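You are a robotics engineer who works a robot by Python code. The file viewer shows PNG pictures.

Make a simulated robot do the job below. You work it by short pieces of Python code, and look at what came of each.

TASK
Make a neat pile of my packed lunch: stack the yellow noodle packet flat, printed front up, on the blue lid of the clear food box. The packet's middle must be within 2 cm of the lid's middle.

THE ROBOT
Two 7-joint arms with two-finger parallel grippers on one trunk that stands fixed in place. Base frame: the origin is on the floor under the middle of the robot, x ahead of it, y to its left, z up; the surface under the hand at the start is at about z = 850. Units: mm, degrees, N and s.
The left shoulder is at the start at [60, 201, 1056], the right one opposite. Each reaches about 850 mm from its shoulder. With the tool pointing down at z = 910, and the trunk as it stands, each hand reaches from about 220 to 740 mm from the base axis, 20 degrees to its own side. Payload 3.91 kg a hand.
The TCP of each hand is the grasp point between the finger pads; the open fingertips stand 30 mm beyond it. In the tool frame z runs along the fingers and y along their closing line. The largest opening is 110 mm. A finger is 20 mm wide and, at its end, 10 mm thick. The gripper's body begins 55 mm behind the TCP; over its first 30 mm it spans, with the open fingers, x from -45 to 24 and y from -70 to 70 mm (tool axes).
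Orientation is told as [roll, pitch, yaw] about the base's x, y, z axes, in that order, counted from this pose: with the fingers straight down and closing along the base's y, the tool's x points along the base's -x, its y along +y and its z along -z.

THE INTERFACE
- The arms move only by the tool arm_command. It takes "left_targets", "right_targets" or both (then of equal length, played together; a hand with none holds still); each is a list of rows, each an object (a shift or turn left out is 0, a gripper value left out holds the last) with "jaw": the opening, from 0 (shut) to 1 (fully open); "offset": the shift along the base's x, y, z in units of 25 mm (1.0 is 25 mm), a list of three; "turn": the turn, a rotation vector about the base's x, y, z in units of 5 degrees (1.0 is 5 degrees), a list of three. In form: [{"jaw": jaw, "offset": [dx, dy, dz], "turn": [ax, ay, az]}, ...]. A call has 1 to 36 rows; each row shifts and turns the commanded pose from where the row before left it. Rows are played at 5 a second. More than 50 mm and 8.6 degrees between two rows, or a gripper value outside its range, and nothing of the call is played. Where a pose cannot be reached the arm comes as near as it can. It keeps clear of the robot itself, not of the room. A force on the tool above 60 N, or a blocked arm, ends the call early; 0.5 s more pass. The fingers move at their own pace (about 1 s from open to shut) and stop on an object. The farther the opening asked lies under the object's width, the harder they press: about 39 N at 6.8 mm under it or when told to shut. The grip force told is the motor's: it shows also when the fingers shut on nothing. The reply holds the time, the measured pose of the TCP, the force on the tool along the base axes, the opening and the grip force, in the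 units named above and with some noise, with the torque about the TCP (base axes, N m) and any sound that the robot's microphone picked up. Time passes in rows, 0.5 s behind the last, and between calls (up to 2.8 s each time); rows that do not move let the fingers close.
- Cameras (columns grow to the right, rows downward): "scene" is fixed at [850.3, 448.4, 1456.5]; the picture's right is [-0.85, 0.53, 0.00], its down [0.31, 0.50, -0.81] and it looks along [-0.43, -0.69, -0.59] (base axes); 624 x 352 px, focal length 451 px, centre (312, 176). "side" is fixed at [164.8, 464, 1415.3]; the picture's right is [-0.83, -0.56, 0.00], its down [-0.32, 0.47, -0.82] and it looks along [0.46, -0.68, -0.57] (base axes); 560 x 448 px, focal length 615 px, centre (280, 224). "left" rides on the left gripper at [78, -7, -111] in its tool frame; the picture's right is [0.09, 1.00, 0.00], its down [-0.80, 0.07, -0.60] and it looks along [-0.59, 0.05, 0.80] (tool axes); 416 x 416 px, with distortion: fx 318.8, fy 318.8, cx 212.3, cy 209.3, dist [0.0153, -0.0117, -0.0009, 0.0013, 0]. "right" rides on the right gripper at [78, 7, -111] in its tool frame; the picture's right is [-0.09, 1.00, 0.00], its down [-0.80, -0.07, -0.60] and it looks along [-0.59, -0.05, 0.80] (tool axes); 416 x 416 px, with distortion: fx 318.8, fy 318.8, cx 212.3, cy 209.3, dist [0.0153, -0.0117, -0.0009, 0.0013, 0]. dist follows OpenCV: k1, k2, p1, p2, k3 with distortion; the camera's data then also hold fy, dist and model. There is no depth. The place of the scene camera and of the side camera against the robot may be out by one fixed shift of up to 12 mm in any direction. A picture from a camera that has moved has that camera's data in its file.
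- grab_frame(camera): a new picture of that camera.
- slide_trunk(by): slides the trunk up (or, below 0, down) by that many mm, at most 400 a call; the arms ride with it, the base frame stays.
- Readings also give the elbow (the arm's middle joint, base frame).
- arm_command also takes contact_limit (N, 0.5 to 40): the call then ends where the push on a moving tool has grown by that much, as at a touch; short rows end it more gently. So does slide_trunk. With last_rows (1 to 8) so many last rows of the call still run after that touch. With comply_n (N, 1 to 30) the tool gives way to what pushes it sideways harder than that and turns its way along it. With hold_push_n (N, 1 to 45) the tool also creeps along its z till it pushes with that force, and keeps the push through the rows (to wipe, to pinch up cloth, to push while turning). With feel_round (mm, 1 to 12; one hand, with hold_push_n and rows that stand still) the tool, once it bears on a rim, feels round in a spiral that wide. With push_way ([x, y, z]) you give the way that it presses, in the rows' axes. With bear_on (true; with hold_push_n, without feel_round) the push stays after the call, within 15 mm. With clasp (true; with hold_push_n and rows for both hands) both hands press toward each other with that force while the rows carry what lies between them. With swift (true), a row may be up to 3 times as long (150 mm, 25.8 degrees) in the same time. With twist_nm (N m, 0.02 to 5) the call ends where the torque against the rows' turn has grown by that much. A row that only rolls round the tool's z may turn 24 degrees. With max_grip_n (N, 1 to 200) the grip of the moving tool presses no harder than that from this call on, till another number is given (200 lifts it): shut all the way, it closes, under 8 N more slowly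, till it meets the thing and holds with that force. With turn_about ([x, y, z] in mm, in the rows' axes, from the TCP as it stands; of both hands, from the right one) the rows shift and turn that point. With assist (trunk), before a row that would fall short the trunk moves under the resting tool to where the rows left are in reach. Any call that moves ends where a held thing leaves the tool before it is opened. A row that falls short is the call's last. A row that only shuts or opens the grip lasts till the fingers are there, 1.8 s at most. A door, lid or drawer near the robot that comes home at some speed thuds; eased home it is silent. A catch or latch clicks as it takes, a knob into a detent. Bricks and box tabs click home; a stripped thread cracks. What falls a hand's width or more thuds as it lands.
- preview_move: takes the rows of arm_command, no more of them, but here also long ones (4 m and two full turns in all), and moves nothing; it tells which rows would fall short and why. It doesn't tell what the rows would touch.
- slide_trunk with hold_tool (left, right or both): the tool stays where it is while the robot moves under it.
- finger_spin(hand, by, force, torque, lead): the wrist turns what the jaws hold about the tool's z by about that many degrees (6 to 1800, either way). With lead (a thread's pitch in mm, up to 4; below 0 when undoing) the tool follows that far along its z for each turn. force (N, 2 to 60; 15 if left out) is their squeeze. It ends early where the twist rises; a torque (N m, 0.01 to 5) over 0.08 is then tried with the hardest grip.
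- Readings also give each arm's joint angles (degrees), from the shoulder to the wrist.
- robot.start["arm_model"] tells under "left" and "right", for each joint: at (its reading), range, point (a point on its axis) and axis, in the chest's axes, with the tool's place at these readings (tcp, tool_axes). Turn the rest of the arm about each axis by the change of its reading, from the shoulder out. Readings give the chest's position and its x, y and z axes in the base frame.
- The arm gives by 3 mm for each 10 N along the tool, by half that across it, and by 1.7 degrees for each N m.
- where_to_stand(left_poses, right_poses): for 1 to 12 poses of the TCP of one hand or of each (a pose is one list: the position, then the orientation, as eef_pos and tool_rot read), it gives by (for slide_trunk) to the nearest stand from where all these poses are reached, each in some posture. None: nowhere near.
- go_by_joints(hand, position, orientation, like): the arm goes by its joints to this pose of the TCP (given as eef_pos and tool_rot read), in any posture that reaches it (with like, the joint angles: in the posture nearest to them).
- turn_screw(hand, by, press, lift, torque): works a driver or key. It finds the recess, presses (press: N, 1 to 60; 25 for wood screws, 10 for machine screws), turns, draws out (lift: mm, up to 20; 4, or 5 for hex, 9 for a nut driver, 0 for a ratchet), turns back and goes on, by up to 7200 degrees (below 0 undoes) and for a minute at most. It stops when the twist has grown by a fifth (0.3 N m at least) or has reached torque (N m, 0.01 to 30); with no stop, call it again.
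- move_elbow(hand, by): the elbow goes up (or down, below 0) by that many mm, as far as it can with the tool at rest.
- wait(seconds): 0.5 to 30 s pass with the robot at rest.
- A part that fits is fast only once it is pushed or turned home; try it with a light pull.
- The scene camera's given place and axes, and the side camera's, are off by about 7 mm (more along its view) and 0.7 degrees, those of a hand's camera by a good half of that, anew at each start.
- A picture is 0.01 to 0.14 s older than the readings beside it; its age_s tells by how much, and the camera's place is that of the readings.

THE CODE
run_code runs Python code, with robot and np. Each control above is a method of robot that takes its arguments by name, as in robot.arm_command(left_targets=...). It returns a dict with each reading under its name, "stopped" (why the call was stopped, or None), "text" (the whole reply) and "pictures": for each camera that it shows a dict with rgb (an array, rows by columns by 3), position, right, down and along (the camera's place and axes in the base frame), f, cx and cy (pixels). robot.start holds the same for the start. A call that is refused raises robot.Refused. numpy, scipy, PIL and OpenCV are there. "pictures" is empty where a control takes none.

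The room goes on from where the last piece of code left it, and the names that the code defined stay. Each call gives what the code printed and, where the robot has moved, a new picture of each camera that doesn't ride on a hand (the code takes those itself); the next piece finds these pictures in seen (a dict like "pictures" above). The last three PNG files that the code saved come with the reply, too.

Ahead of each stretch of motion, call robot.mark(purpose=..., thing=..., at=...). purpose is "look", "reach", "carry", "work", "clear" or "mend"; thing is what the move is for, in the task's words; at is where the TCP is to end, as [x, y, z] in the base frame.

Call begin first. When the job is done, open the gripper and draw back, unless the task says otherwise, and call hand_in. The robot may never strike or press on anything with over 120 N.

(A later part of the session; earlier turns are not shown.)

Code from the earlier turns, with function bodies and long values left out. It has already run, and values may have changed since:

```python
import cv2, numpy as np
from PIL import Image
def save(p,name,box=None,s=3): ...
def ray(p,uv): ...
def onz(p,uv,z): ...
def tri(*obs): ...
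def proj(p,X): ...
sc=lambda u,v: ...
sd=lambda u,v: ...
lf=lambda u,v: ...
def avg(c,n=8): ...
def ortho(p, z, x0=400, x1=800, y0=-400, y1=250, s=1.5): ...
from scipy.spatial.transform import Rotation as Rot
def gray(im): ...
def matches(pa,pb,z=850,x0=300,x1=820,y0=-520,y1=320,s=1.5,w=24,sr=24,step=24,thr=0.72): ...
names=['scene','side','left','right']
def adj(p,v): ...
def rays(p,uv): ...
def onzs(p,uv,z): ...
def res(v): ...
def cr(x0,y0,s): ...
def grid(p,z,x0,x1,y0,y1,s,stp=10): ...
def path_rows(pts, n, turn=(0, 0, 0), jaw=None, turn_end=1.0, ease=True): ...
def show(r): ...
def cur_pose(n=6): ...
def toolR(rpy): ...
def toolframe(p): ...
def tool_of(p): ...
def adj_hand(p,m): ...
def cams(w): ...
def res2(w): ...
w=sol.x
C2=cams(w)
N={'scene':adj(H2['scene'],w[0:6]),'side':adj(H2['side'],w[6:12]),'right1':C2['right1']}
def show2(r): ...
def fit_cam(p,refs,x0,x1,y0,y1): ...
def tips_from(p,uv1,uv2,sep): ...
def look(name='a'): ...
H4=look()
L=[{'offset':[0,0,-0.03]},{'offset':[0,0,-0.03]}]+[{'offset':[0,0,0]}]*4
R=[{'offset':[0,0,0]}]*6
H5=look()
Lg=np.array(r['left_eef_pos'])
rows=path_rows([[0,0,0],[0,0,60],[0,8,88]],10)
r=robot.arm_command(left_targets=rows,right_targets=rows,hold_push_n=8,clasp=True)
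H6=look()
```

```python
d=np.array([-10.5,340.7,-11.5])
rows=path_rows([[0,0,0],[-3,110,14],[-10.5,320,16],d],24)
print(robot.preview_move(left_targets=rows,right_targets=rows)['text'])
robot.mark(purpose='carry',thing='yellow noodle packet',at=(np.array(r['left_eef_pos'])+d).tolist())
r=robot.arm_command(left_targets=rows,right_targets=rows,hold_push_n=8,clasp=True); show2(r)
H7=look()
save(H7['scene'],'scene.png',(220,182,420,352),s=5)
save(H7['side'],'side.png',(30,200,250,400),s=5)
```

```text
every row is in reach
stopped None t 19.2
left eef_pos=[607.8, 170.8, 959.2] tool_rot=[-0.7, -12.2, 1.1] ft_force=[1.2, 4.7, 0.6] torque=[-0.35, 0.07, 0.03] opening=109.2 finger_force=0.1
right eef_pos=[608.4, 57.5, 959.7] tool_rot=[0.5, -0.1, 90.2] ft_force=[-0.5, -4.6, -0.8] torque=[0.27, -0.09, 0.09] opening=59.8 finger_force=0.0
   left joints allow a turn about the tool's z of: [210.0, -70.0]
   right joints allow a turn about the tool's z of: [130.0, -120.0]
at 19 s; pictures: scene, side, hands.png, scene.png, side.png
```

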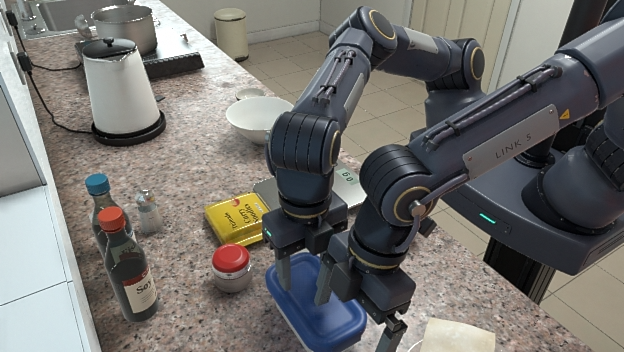

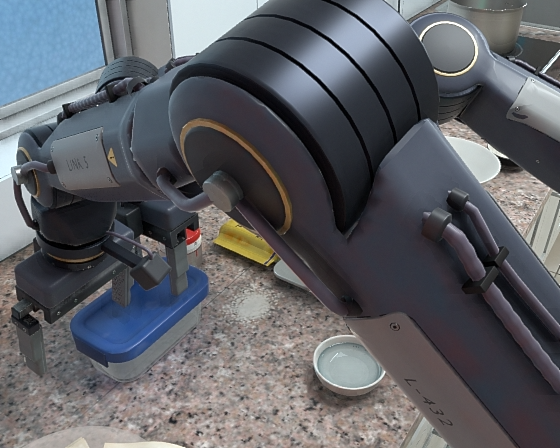

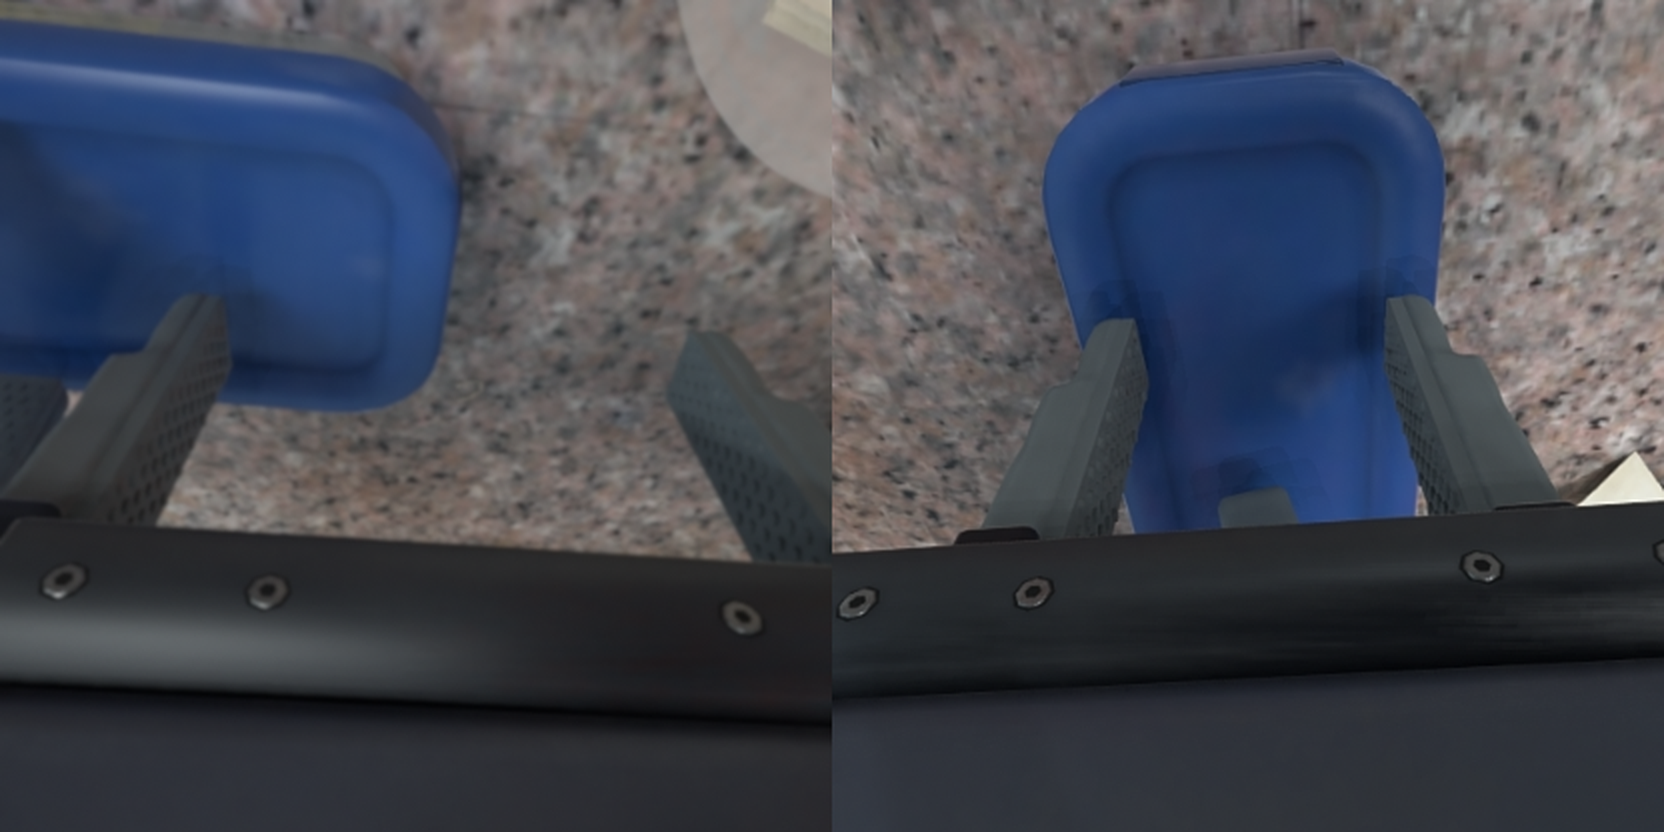

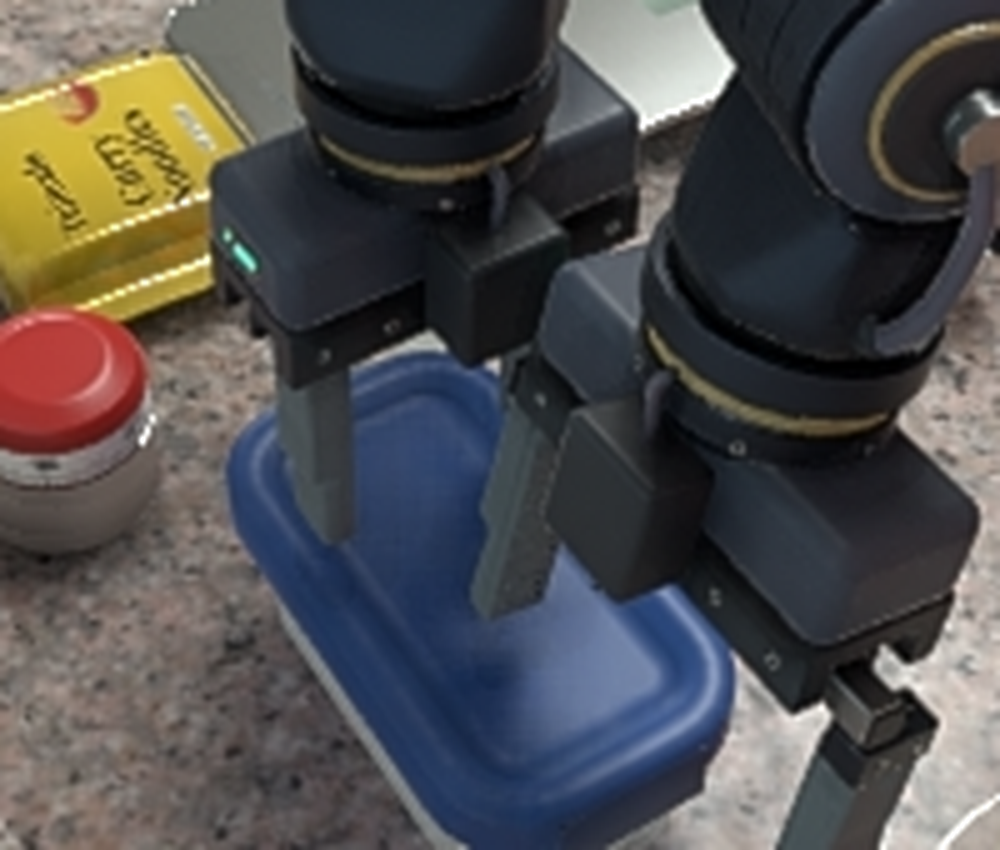

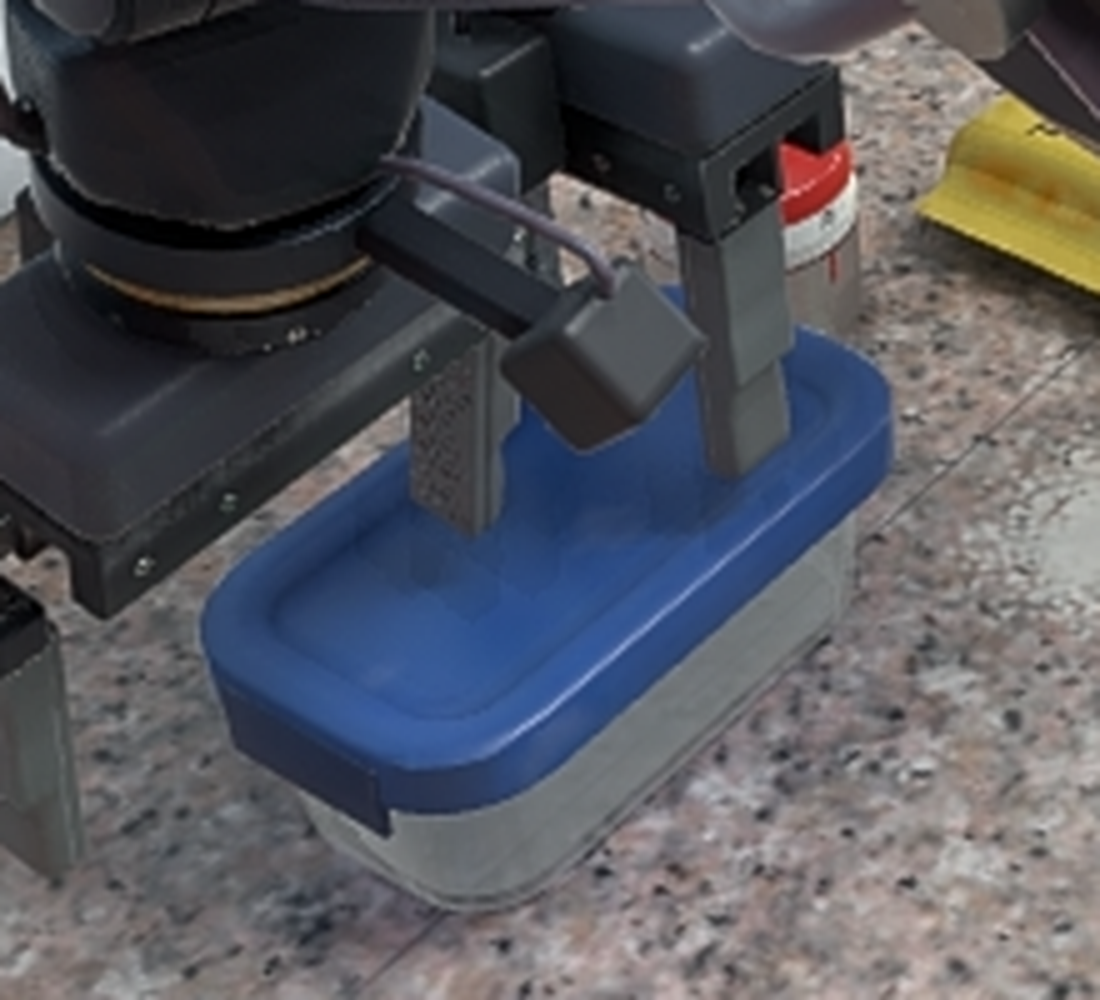

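```python
print(r['text'])
H8={c:avg(c) for c in ['scene','side']}
N8={'scene':adj(H8['scene'],w[0:6]),'side':adj(H8['side'],w[6:12])}
Image.fromarray(np.hstack([grid(N8[c],862,520,720,-280,-20,3.5) for c in N8])).save('o.png')
save(H8['scene'],'scene.png',(190,170,290,260),s=11)
save(H8['side'],'side.png',(200,200,320,300),s=9)
```

```text
time_s: 19.2
left_eef_pos: [607.8, 170.8, 959.2]
left_tool_rot: [-0.7, -12.2, 1.1]
left_ft_force: [1.2, 4.7, 0.6]
left_torque: [-0.35, 0.07, 0.03]
left_opening: 109.2
left_finger_force: 0.1
left_joint angles: [-10.6, 43.8, -5.4, 75.9, -21.7, 52.0, 17.9]
left_elbow: [292.1, 242.1, 1300.4]
right_eef_pos: [608.4, 57.5, 959.7]
right_tool_rot: [0.5, -0.1, 90.2]
right_ft_force: [-0.5, -4.6, -0.8]
right_torque: [0.27, -0.09, 0.09]
right_opening: 59.8
right_finger_force: 0.0
right_joint angles: [-17.3, 72.9, 32.8, 38.4, -47.8, 87.3, -49.9]
right_elbow: [371.4, -143.2, 1183.4]
left joints allow a turn about the tool's z of: [210.0, -70.0]
right joints allow a turn about the tool's z of: [130.0, -120.0]
trunk travel left (down, up): [-500.0, 90.0]
chest position: [3.3, 0.0, 1055.7]
chest axes: [[1.0, 0.0, -0.0028], [0.0, 1.0, -0.0005], [0.0028, 0.0005, 1.0]]
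at 19 s; pictures: o.png, scene.png, side.png
```

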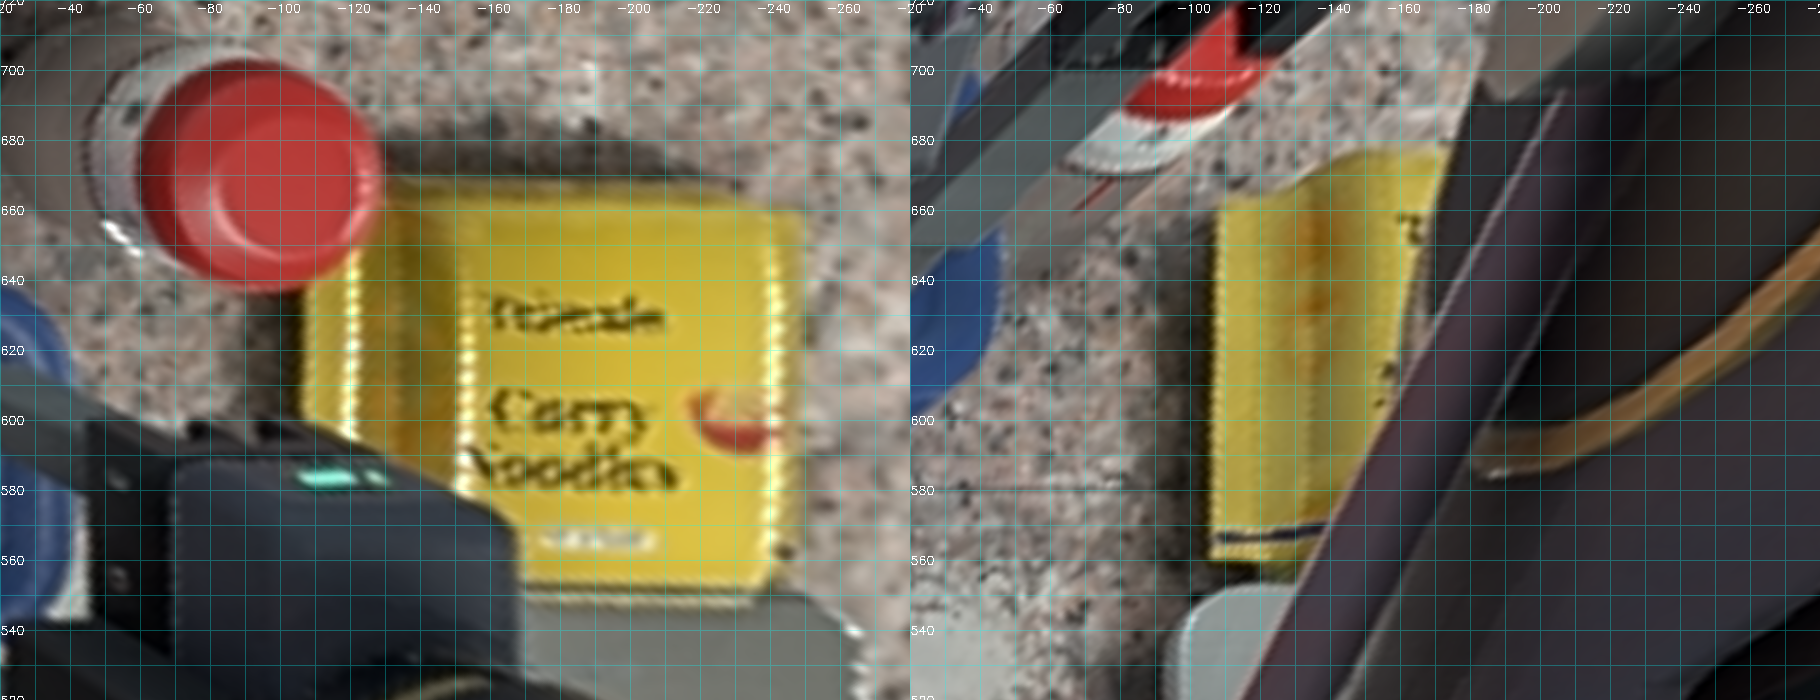

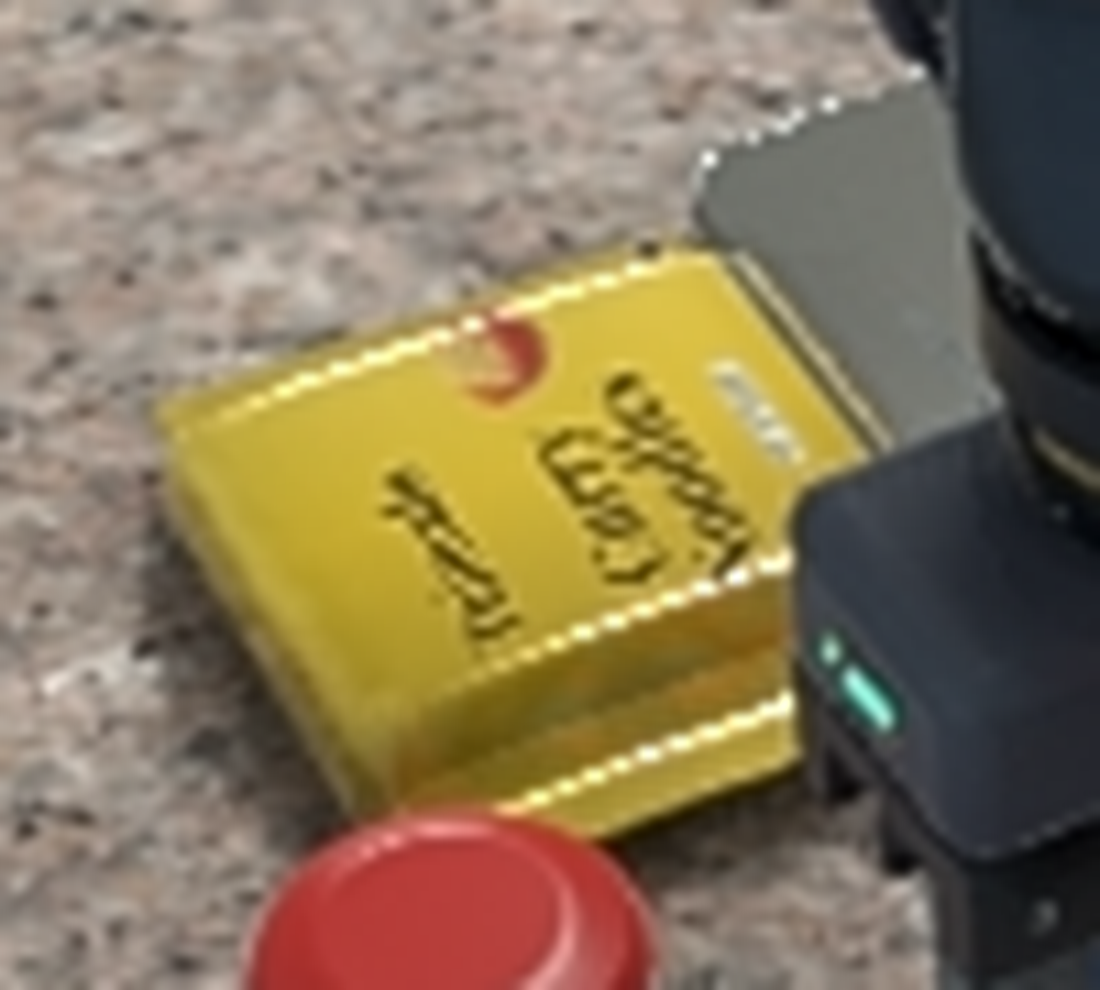

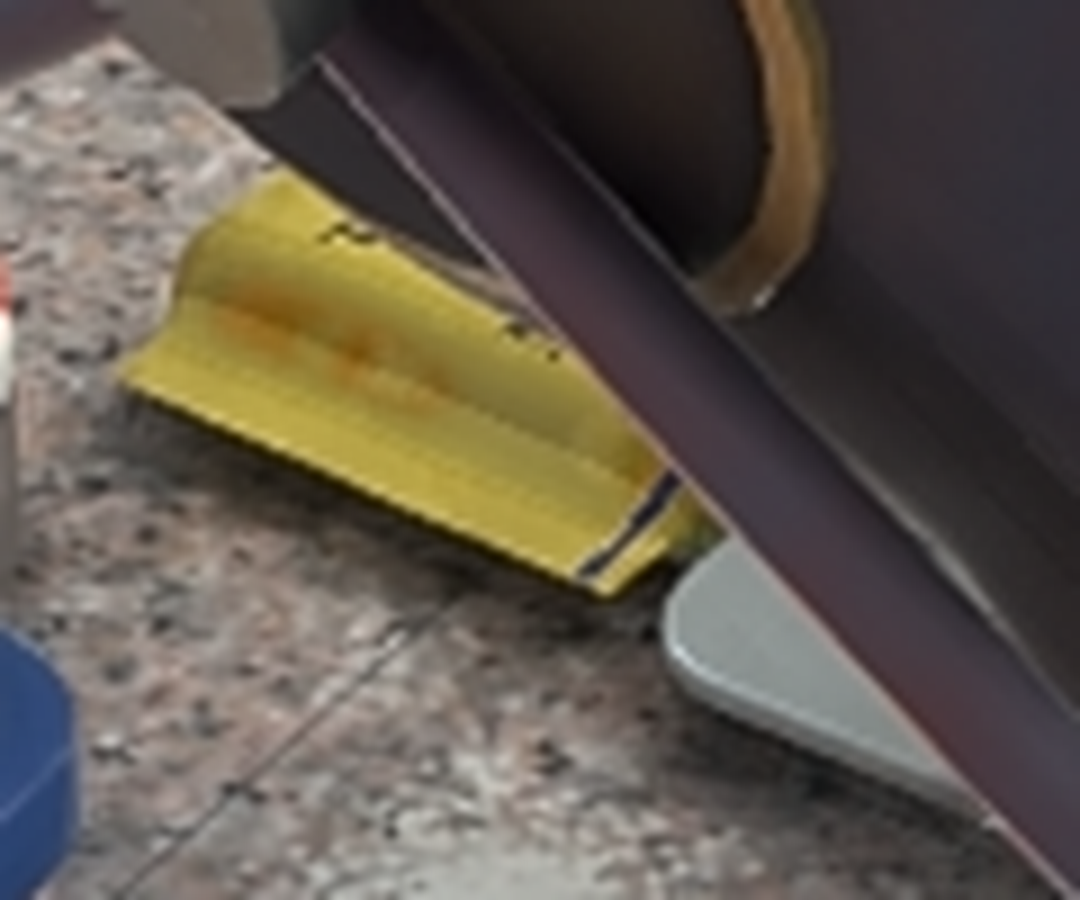

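```python
def Rof(rpy): return Rot.from_euler('xyz',rpy,degrees=True)
RLt=Rof([0,0,-0.7])*Rof([-6,0,0])*Rof([0,0,-90]); RRt=Rof([0,0,-0.7])*Rof([6,0,0])*Rof([0,0,90])
Lp=np.array(r['left_eef_pos']); Rp=np.array(r['right_eef_pos'])
tvL=(RLt*Rof([-0.1,-12.1,0.7]).inv()).as_rotvec(degrees=True); tvR=(RRt*Rof([0.3,0,90.2]).inv()).as_rotvec(degrees=True)
Lh=np.array([609,-89,948.]); Rh=np.array([609,-267,935.])
L=[{'jaw':1.0,'offset':[0,0,0.04]},{'jaw':0.9,'offset':[0,0,0.12]}]+path_rows([Lp+[0,0,4],[608,110,985],[609,-70,985],Lh],16,turn=tvL,jaw=0.44)
R=path_rows([Rp,[608,-30,980],[609,-250,985],Rh],15,turn=tvR,jaw=0.5)+[{'jaw':0.5}]*3
print(max(np.linalg.norm(x.get('turn',[0]))*5 for x in L))
pv=robot.preview_move(left_targets=L,right_targets=R); print(pv['text'])
cl=np.cumsum([x.get('offset',[0,0,0]) for x in L],0)*25+Lp; crr=np.cumsum([x.get('offset',[0,0,0]) for x in R],0)*25+Rp
print((cl[:,1]-crr[:,1]).round(0)); print(np.cumsum([x.get('turn',[0,0,0])[2]*5 for x in L]).round(0))
L2=L+[{'offset':[0,-4/25,-66/25]},{'offset':[0,0,85/25]},{'offset':[0,262/25,0]},{'offset':[0,0,-19/25]},{'offset':[0,1,3]}]
R2=R+[{'offset':[0,6/25,-53/25]},{'offset':[0,0,85/25]},{'offset':[0,262/25,0]},{'offset':[0,0,-19/25]},{'offset':[0,-1,3]}]
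print(robot.preview_move(left_targets=L2,right_targets=R2)['text'])
```

```text
7.551819878498364
every row is in reach
[124. 139. 151. 164. 176. 187. 197. 206. 214. 220. 223. 225. 223. 217.
 206. 192. 183. 178.]
[  0.   0.  -3.  -7. -11. -17. -24. -31. -38. -46. -53. -61. -68. -74.
 -80. -85. -89. -91.]
every row is in reach
at 19 s; pictures: scene, side
```

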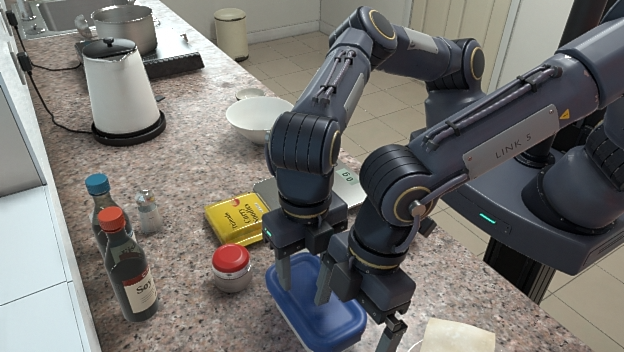

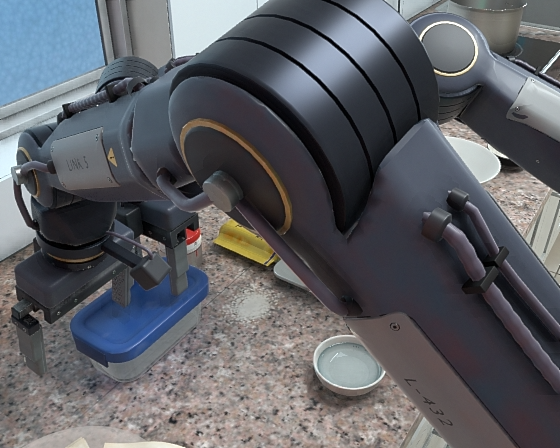

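```python
robot.mark(purpose='mend',thing='yellow noodle packet',at=Lh.tolist())
r=robot.arm_command(left_targets=L,right_targets=R); show2(r)
print(r['left_joint angles'],r['right_joint angles'])
H9=look()
save(H9['scene'],'scene.png',(160,130,340,300),s=6)
save(H9['side'],'side.png',(130,130,350,310),s=5)
```

```text
stopped None t 23.3
left eef_pos=[609.3, -91.3, 949.8] tool_rot=[0.0, -6.3, -91.1] ft_force=[0.0, -0.3, 0.2] torque=[0.01, 0.01, 0.01] opening=48.5 finger_force=0.0
right eef_pos=[609.4, -264.5, 934.8] tool_rot=[0.5, -6.1, 89.4] ft_force=[0.2, -0.3, -0.2] torque=[-0.01, -0.01, 0.02] opening=55.2 finger_force=0.1
   left joints allow a turn about the tool's z of: [120.0, -240.0]
   right joints allow a turn about the tool's z of: [290.0, -100.0]
[-22.7, 73.1, 16.8, 36.7, -28.5, 79.5, -55.0] [21.7, 53.9, 35.0, 61.0, -43.2, 76.1, -75.7]
at 23 s; pictures: scene, side, hands.png, scene.png, side.png
```

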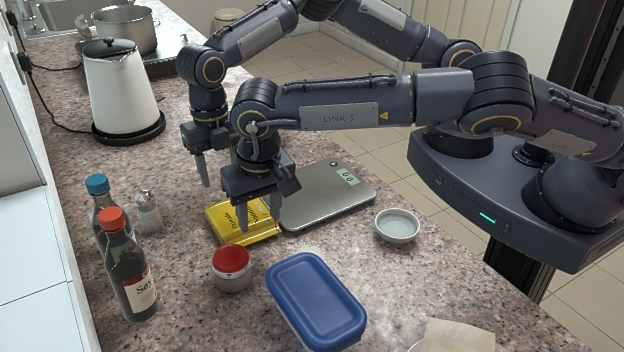

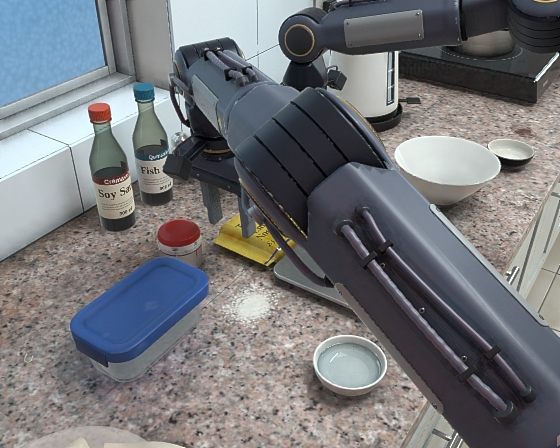

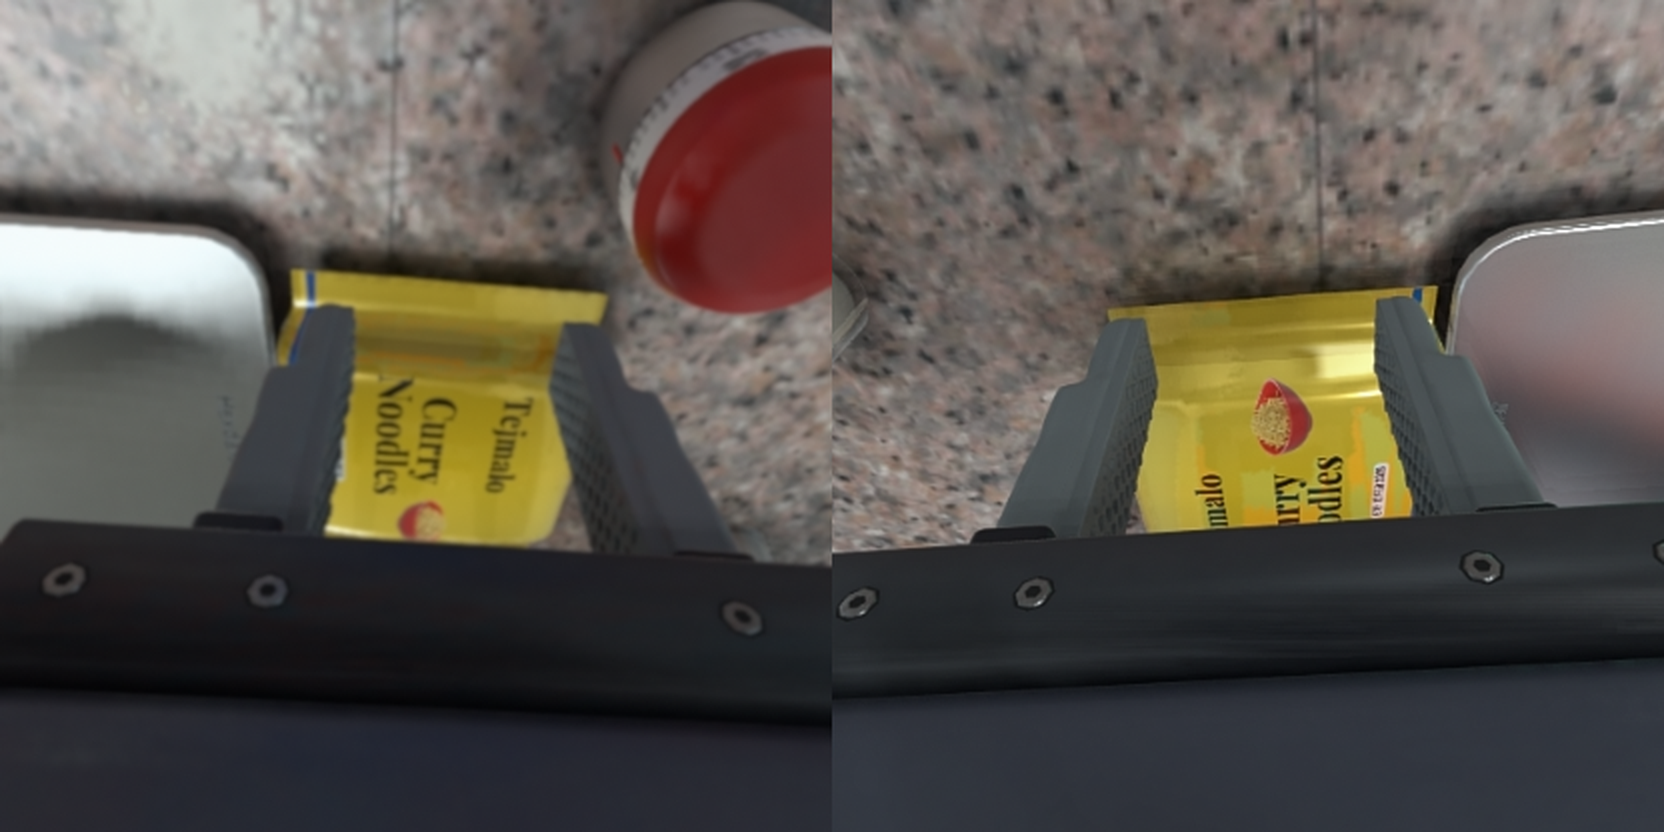

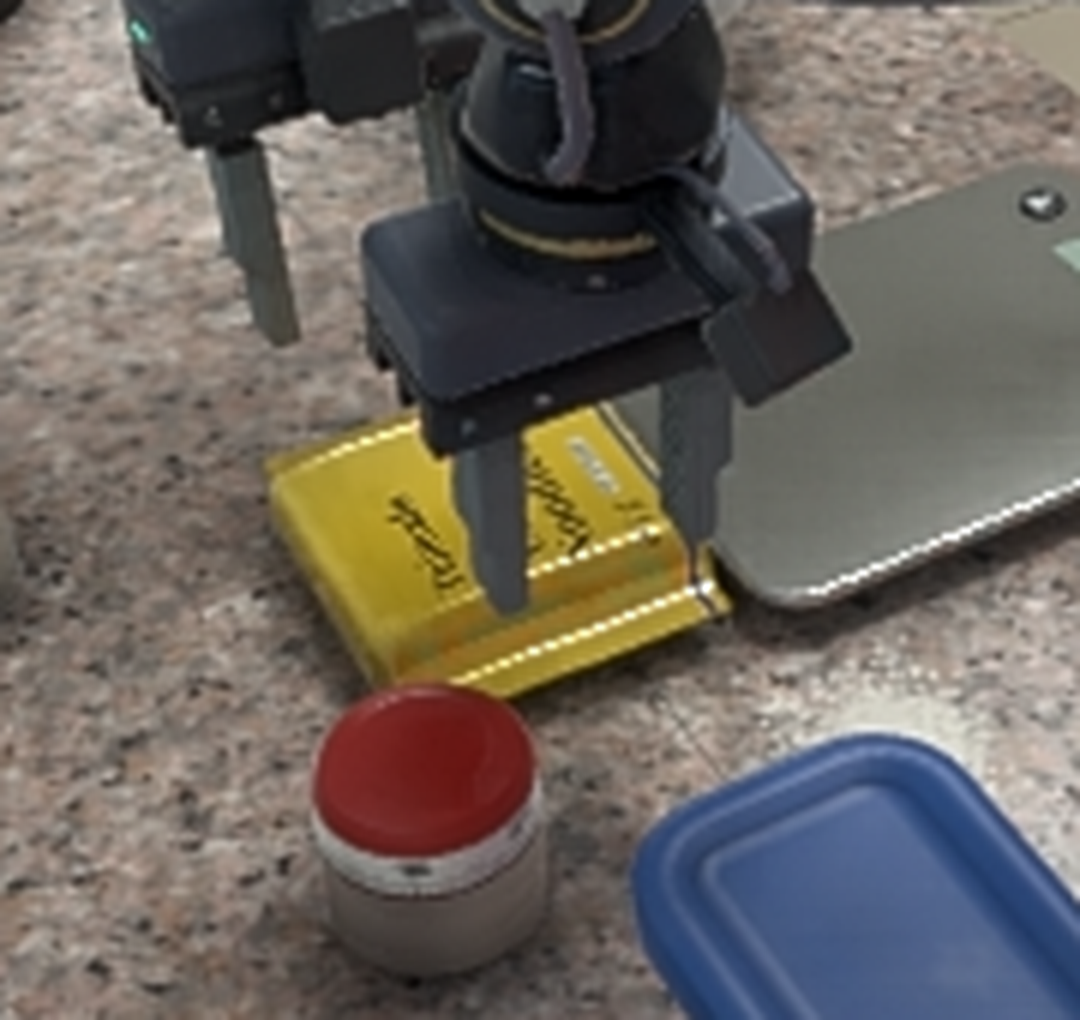

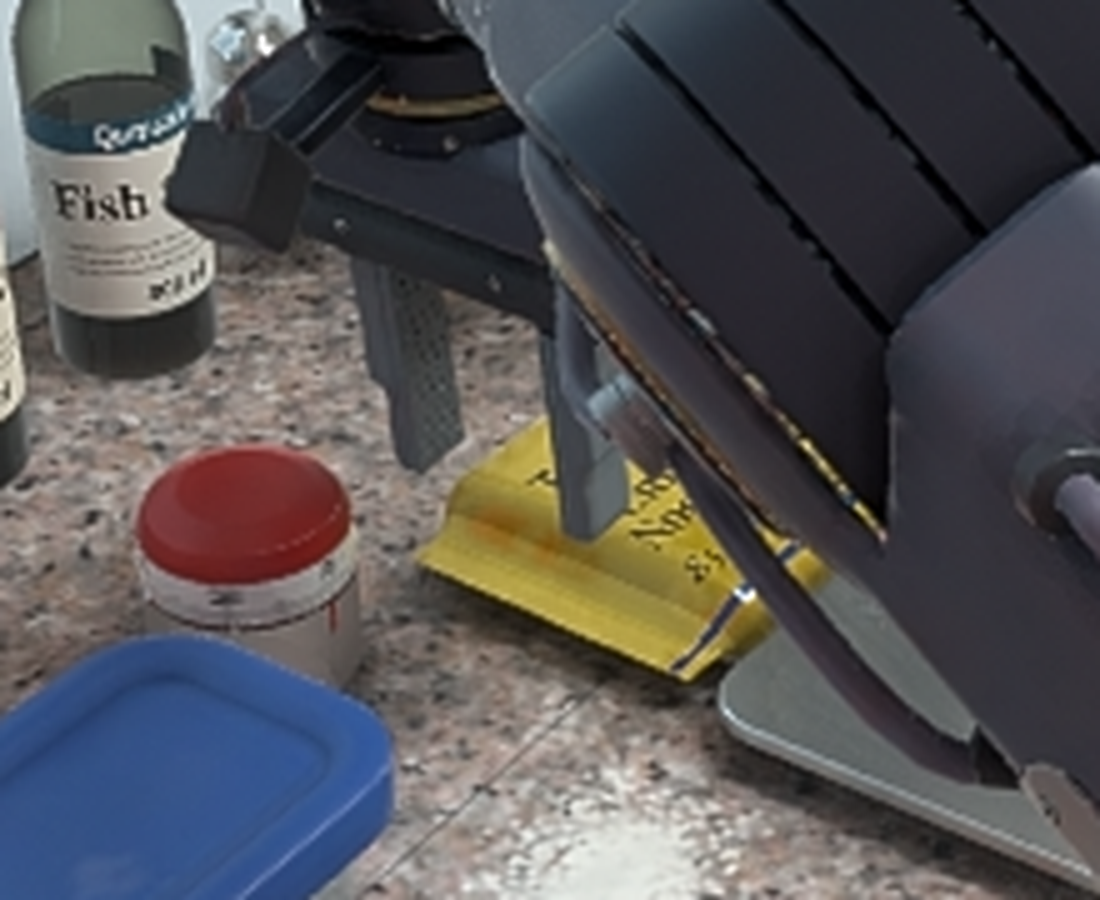

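```python
Lc=fit_cam(H9['left'],[C2['scene'],C2['side']],480,760,-230,40)
Rc=fit_cam(adj_hand(H9['right'],w[18:24]),[N['scene'],C2['scene'],C2['right']],480,780,-420,-180)
print('left near corners',tips_from(Lc,lf(353,307),lf(565,323),48.5))
print('right near corners',tips_from(Rc,lf(1146-832,318),lf(1376-832,299),55.2))
for h,o in(('left',48.5),('right',55.2)):
    T=toolR(r[h+'_tool_rot']); print(h,(np.array(r[h+'_eef_pos'])+np.array([[9.6,-o/2,29.4],[9.6,o/2,29.4],[-9.6,-o/2,29.4]])@T.T).round(1))
print('fin L',onz(Lc,lf(290,269),862),onz(Lc,lf(609,295),862))
print('fin R',onz(Rc,lf(1107-832,310),862),onz(Rc,lf(1438-832,286),862))
N9={'scene':adj(H9['scene'],w[0:6]),'side':adj(H9['side'],w[6:12])}
print(tri((N9['scene'],cr(160,130,6)(735,610)),(N9['side'],cr(130,130,5)(690,682)),(Lc,lf(290,269))))
Image.fromarray(np.hstack([grid(Lc,862,530,720,-220,-40,4),grid(Lc,892,530,720,-220,-40,4)])).save('o.png')
```

```text
133 [-4.03  2.34 -6.46 -0.12  0.04 -0.37] 0.10888208512257337
298 [ 0.87 -0.91  0.31 -0.01  0.    0.06] 0.06393507098830753
left near corners (array([586.2, -78.8, 923.6]), array([634.6, -79.7, 923.6]))
right near corners (array([ 637.9, -271.5,  905.2]), array([ 582.7, -271. ,  905.2]))
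left [[ 585.2  -84.5  919.5]
 [ 633.7  -85.5  919.5]
 [ 584.8 -103.6  921.6]]
right [[ 636.7 -271.2  904.3]
 [ 581.5 -270.7  904.8]
 [ 636.9 -252.1  906.3]]
fin L [ 559.65217932 -106.36204349  862.        ] [ 664.89094394 -108.87160151  862.        ]
fin R [ 660.17041515 -248.12990773  862.        ] [ 555.97548502 -245.83625409  862.        ]
(array([ 559.4, -105.8,  861.6]), [0.9, 0.2, 0.7])
at 23 s; pictures: o.png
```

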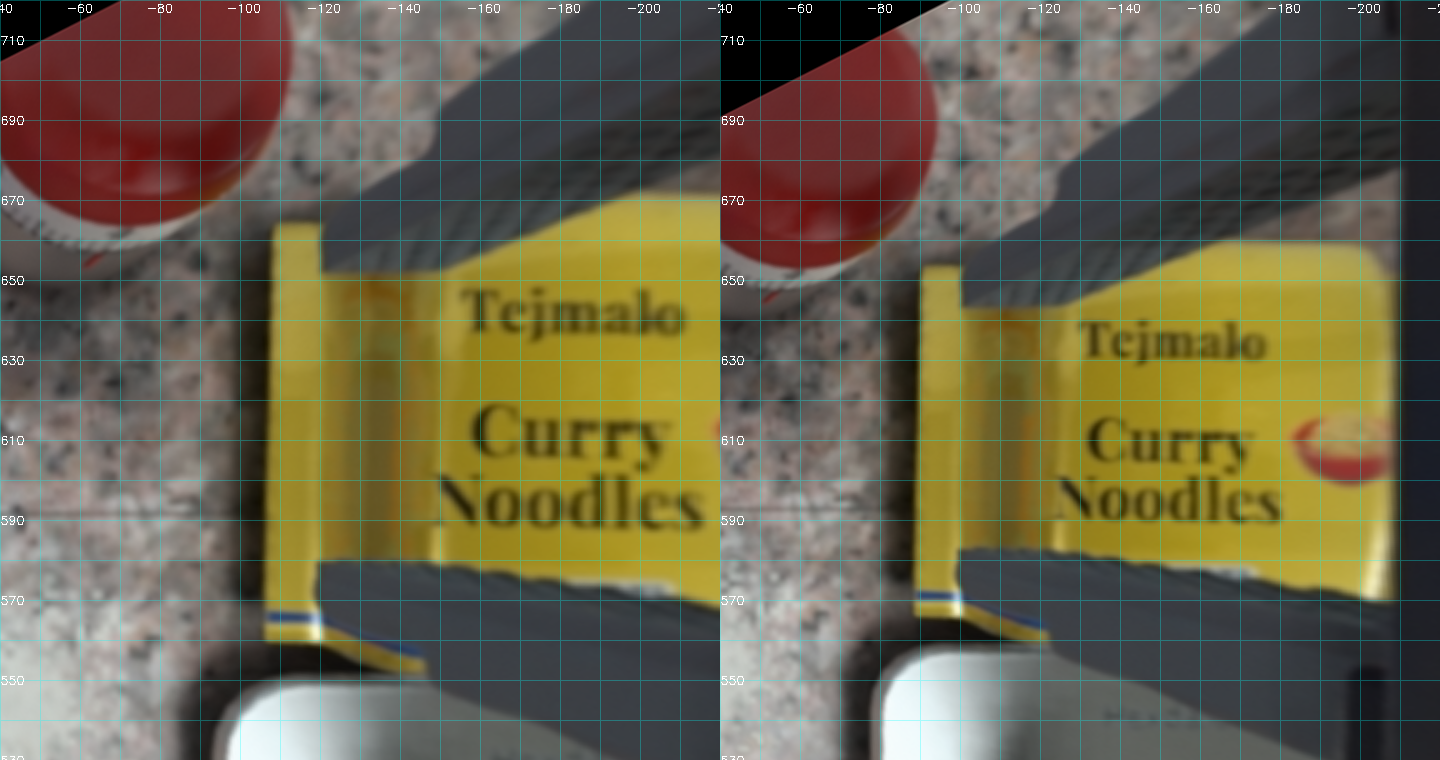

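```python
robot.mark(purpose='mend',thing='yellow noodle packet',at=[609.5,-96,882])
L=path_rows([[0,0,0],[0,0,-45],[0.3,-0.7,-67.6]],8,turn=[0,0,-0.2])
R=path_rows([[0,0,0],[0,0,-35],[-0.5,2,-53.2]],8,turn=[0,0.3,-0.6])
r=robot.arm_command(left_targets=L,right_targets=R,contact_limit=5); show2(r)
ok=r['stopped'] is None and max(np.abs(r['left_ft_force']).max(),np.abs(r['right_ft_force']).max())<2.5
if ok:
    Z=[{'offset':[0,0,0]}]*7
    r=robot.arm_command(left_targets=Z,right_targets=Z,hold_push_n=18,clasp=True); show2(r)
H10=look()
save(H10['scene'],'scene.png',(160,130,340,300),s=6)
save(H10['side'],'side.png',(130,130,350,310),s=5)
```

```text
stopped None t 26.7
left eef_pos=[609.2, -94.3, 881.7] tool_rot=[0.0, -6.3, -91.0] ft_force=[0.4, -0.3, -0.4] torque=[0.01, 0.02, 0.0] opening=48.5 finger_force=0.0
right eef_pos=[607.8, -266.0, 881.0] tool_rot=[0.6, -6.1, 88.9] ft_force=[1.0, -0.4, -1.4] torque=[-0.01, -0.01, -0.02] opening=55.2 finger_force=0.0
   left joints allow a turn about the tool's z of: [120.0, -240.0]
   right joints allow a turn about the tool's z of: [290.0, -100.0]
stopped None t 28.3
left eef_pos=[611.0, -101.5, 881.2] tool_rot=[0.0, -5.0, -91.2] ft_force=[-1.2, 17.7, 2.0] torque=[0.31, 0.05, -0.21] opening=48.3 finger_force=0.5
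right eef_pos=[609.9, -259.5, 881.0] tool_rot=[0.4, -5.0, 88.7] ft_force=[0.5, -17.4, 1.2] torque=[-0.32, -0.02, 0.04] opening=55.2 finger_force=0.7
   left joints allow a turn about the tool's z of: [120.0, -240.0]
   right joints allow a turn about the tool's z of: [290.0, -100.0]
at 28 s; pictures: scene, side, hands.png, scene.png, side.png
```

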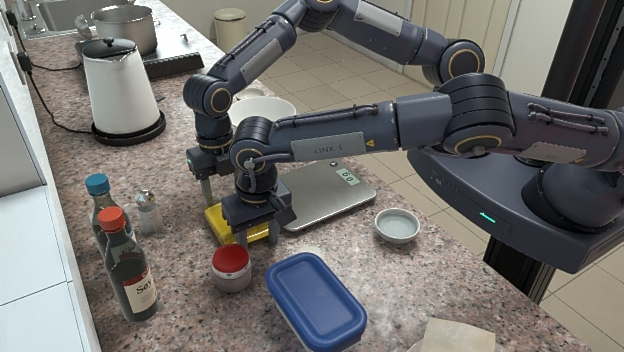

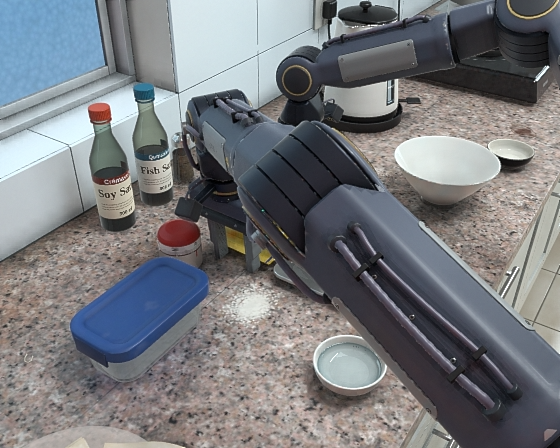

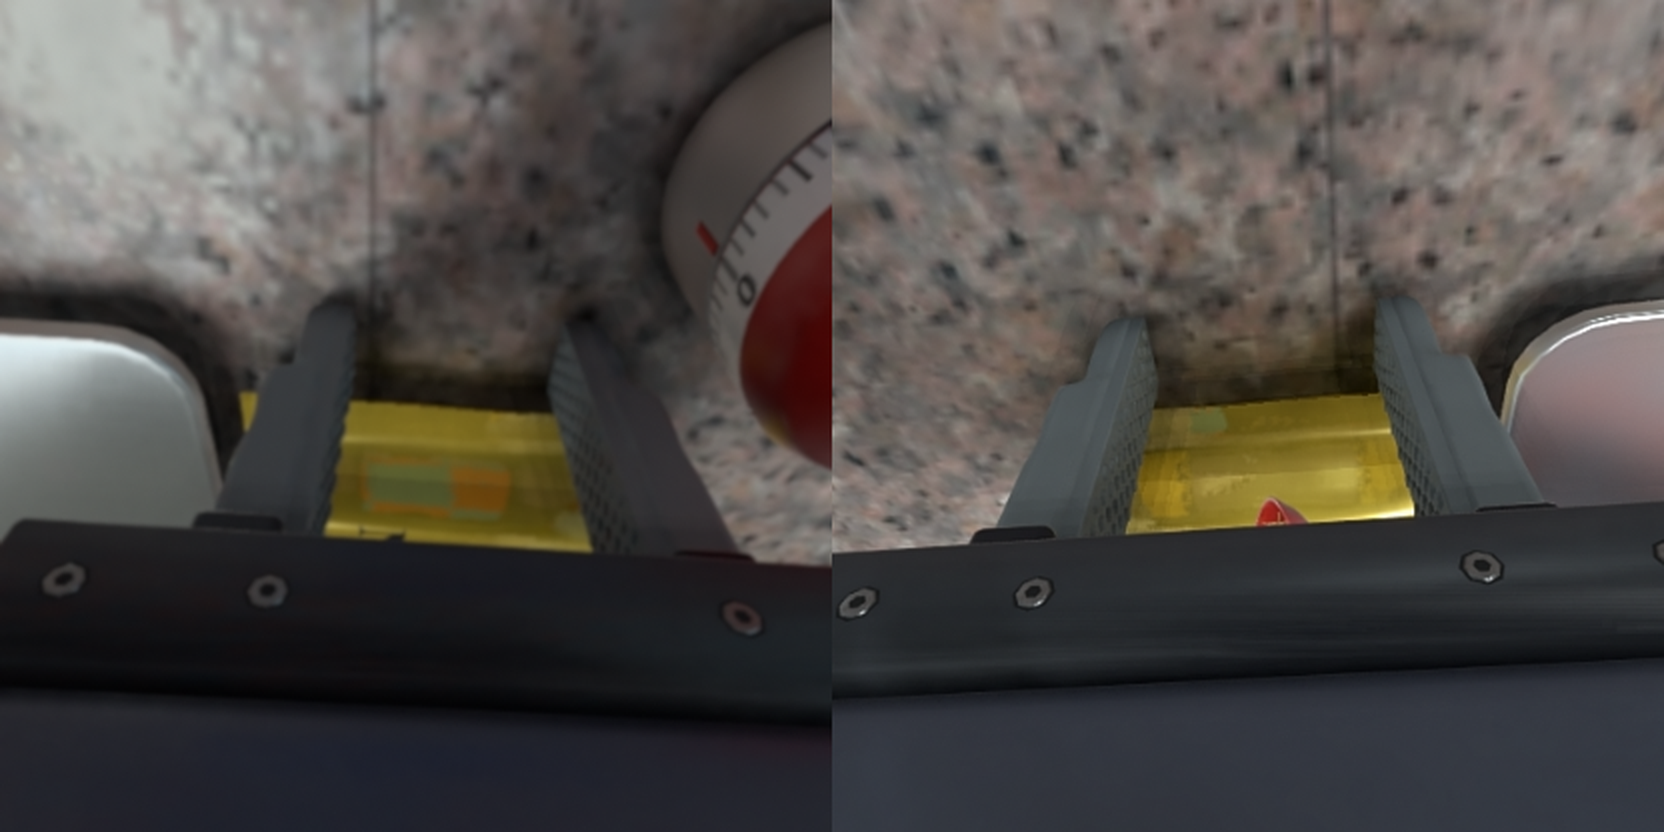

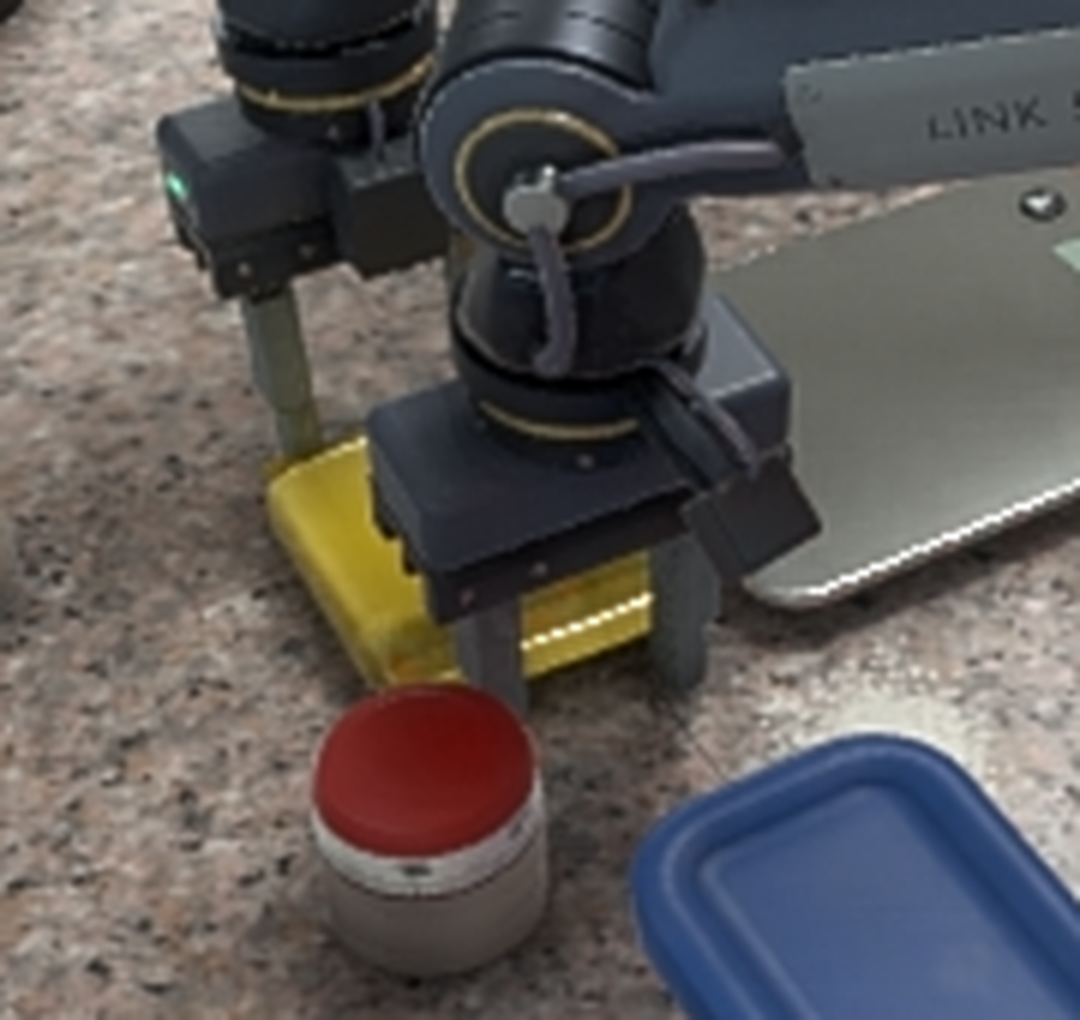

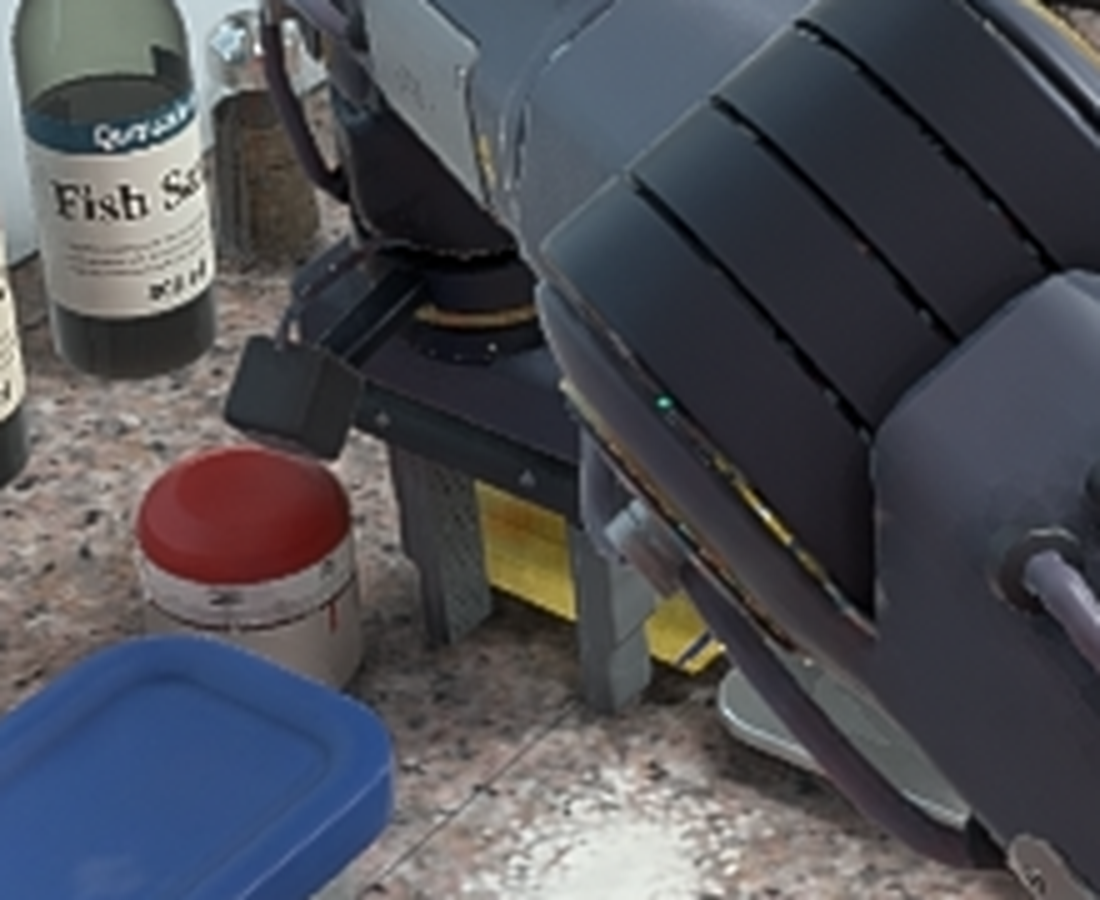

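```python
Lg=np.array(r['left_eef_pos']); Rg=np.array(r['right_eef_pos'])
rows=path_rows([[0,0,0],[2,0,15],[1,0,70],[1,5,84]],13)
robot.mark(purpose='carry',thing='yellow noodle packet',at=(Lg+[1,5,84]).tolist())
r=robot.arm_command(left_targets=rows,right_targets=rows,hold_push_n=18,clasp=True); show2(r)
H11=look()
save(H11['scene'],'scene.png',(150,100,330,270),s=6)
```

```text
stopped None t 31.3
left eef_pos=[610.5, -97.2, 964.9] tool_rot=[0.0, -4.9, -91.3] ft_force=[-0.8, 18.4, -0.5] torque=[0.35, 0.02, -0.3] opening=48.3 finger_force=0.8
right eef_pos=[609.1, -254.5, 965.3] tool_rot=[0.5, -4.8, 88.5] ft_force=[1.6, -19.0, 0.2] torque=[-0.34, -0.01, 0.04] opening=55.2 finger_force=0.5
   left joints allow a turn about the tool's z of: [120.0, -240.0]
   right joints allow a turn about the tool's z of: [280.0, -100.0]
at 31 s; pictures: scene, side, hands.png, scene.png
```

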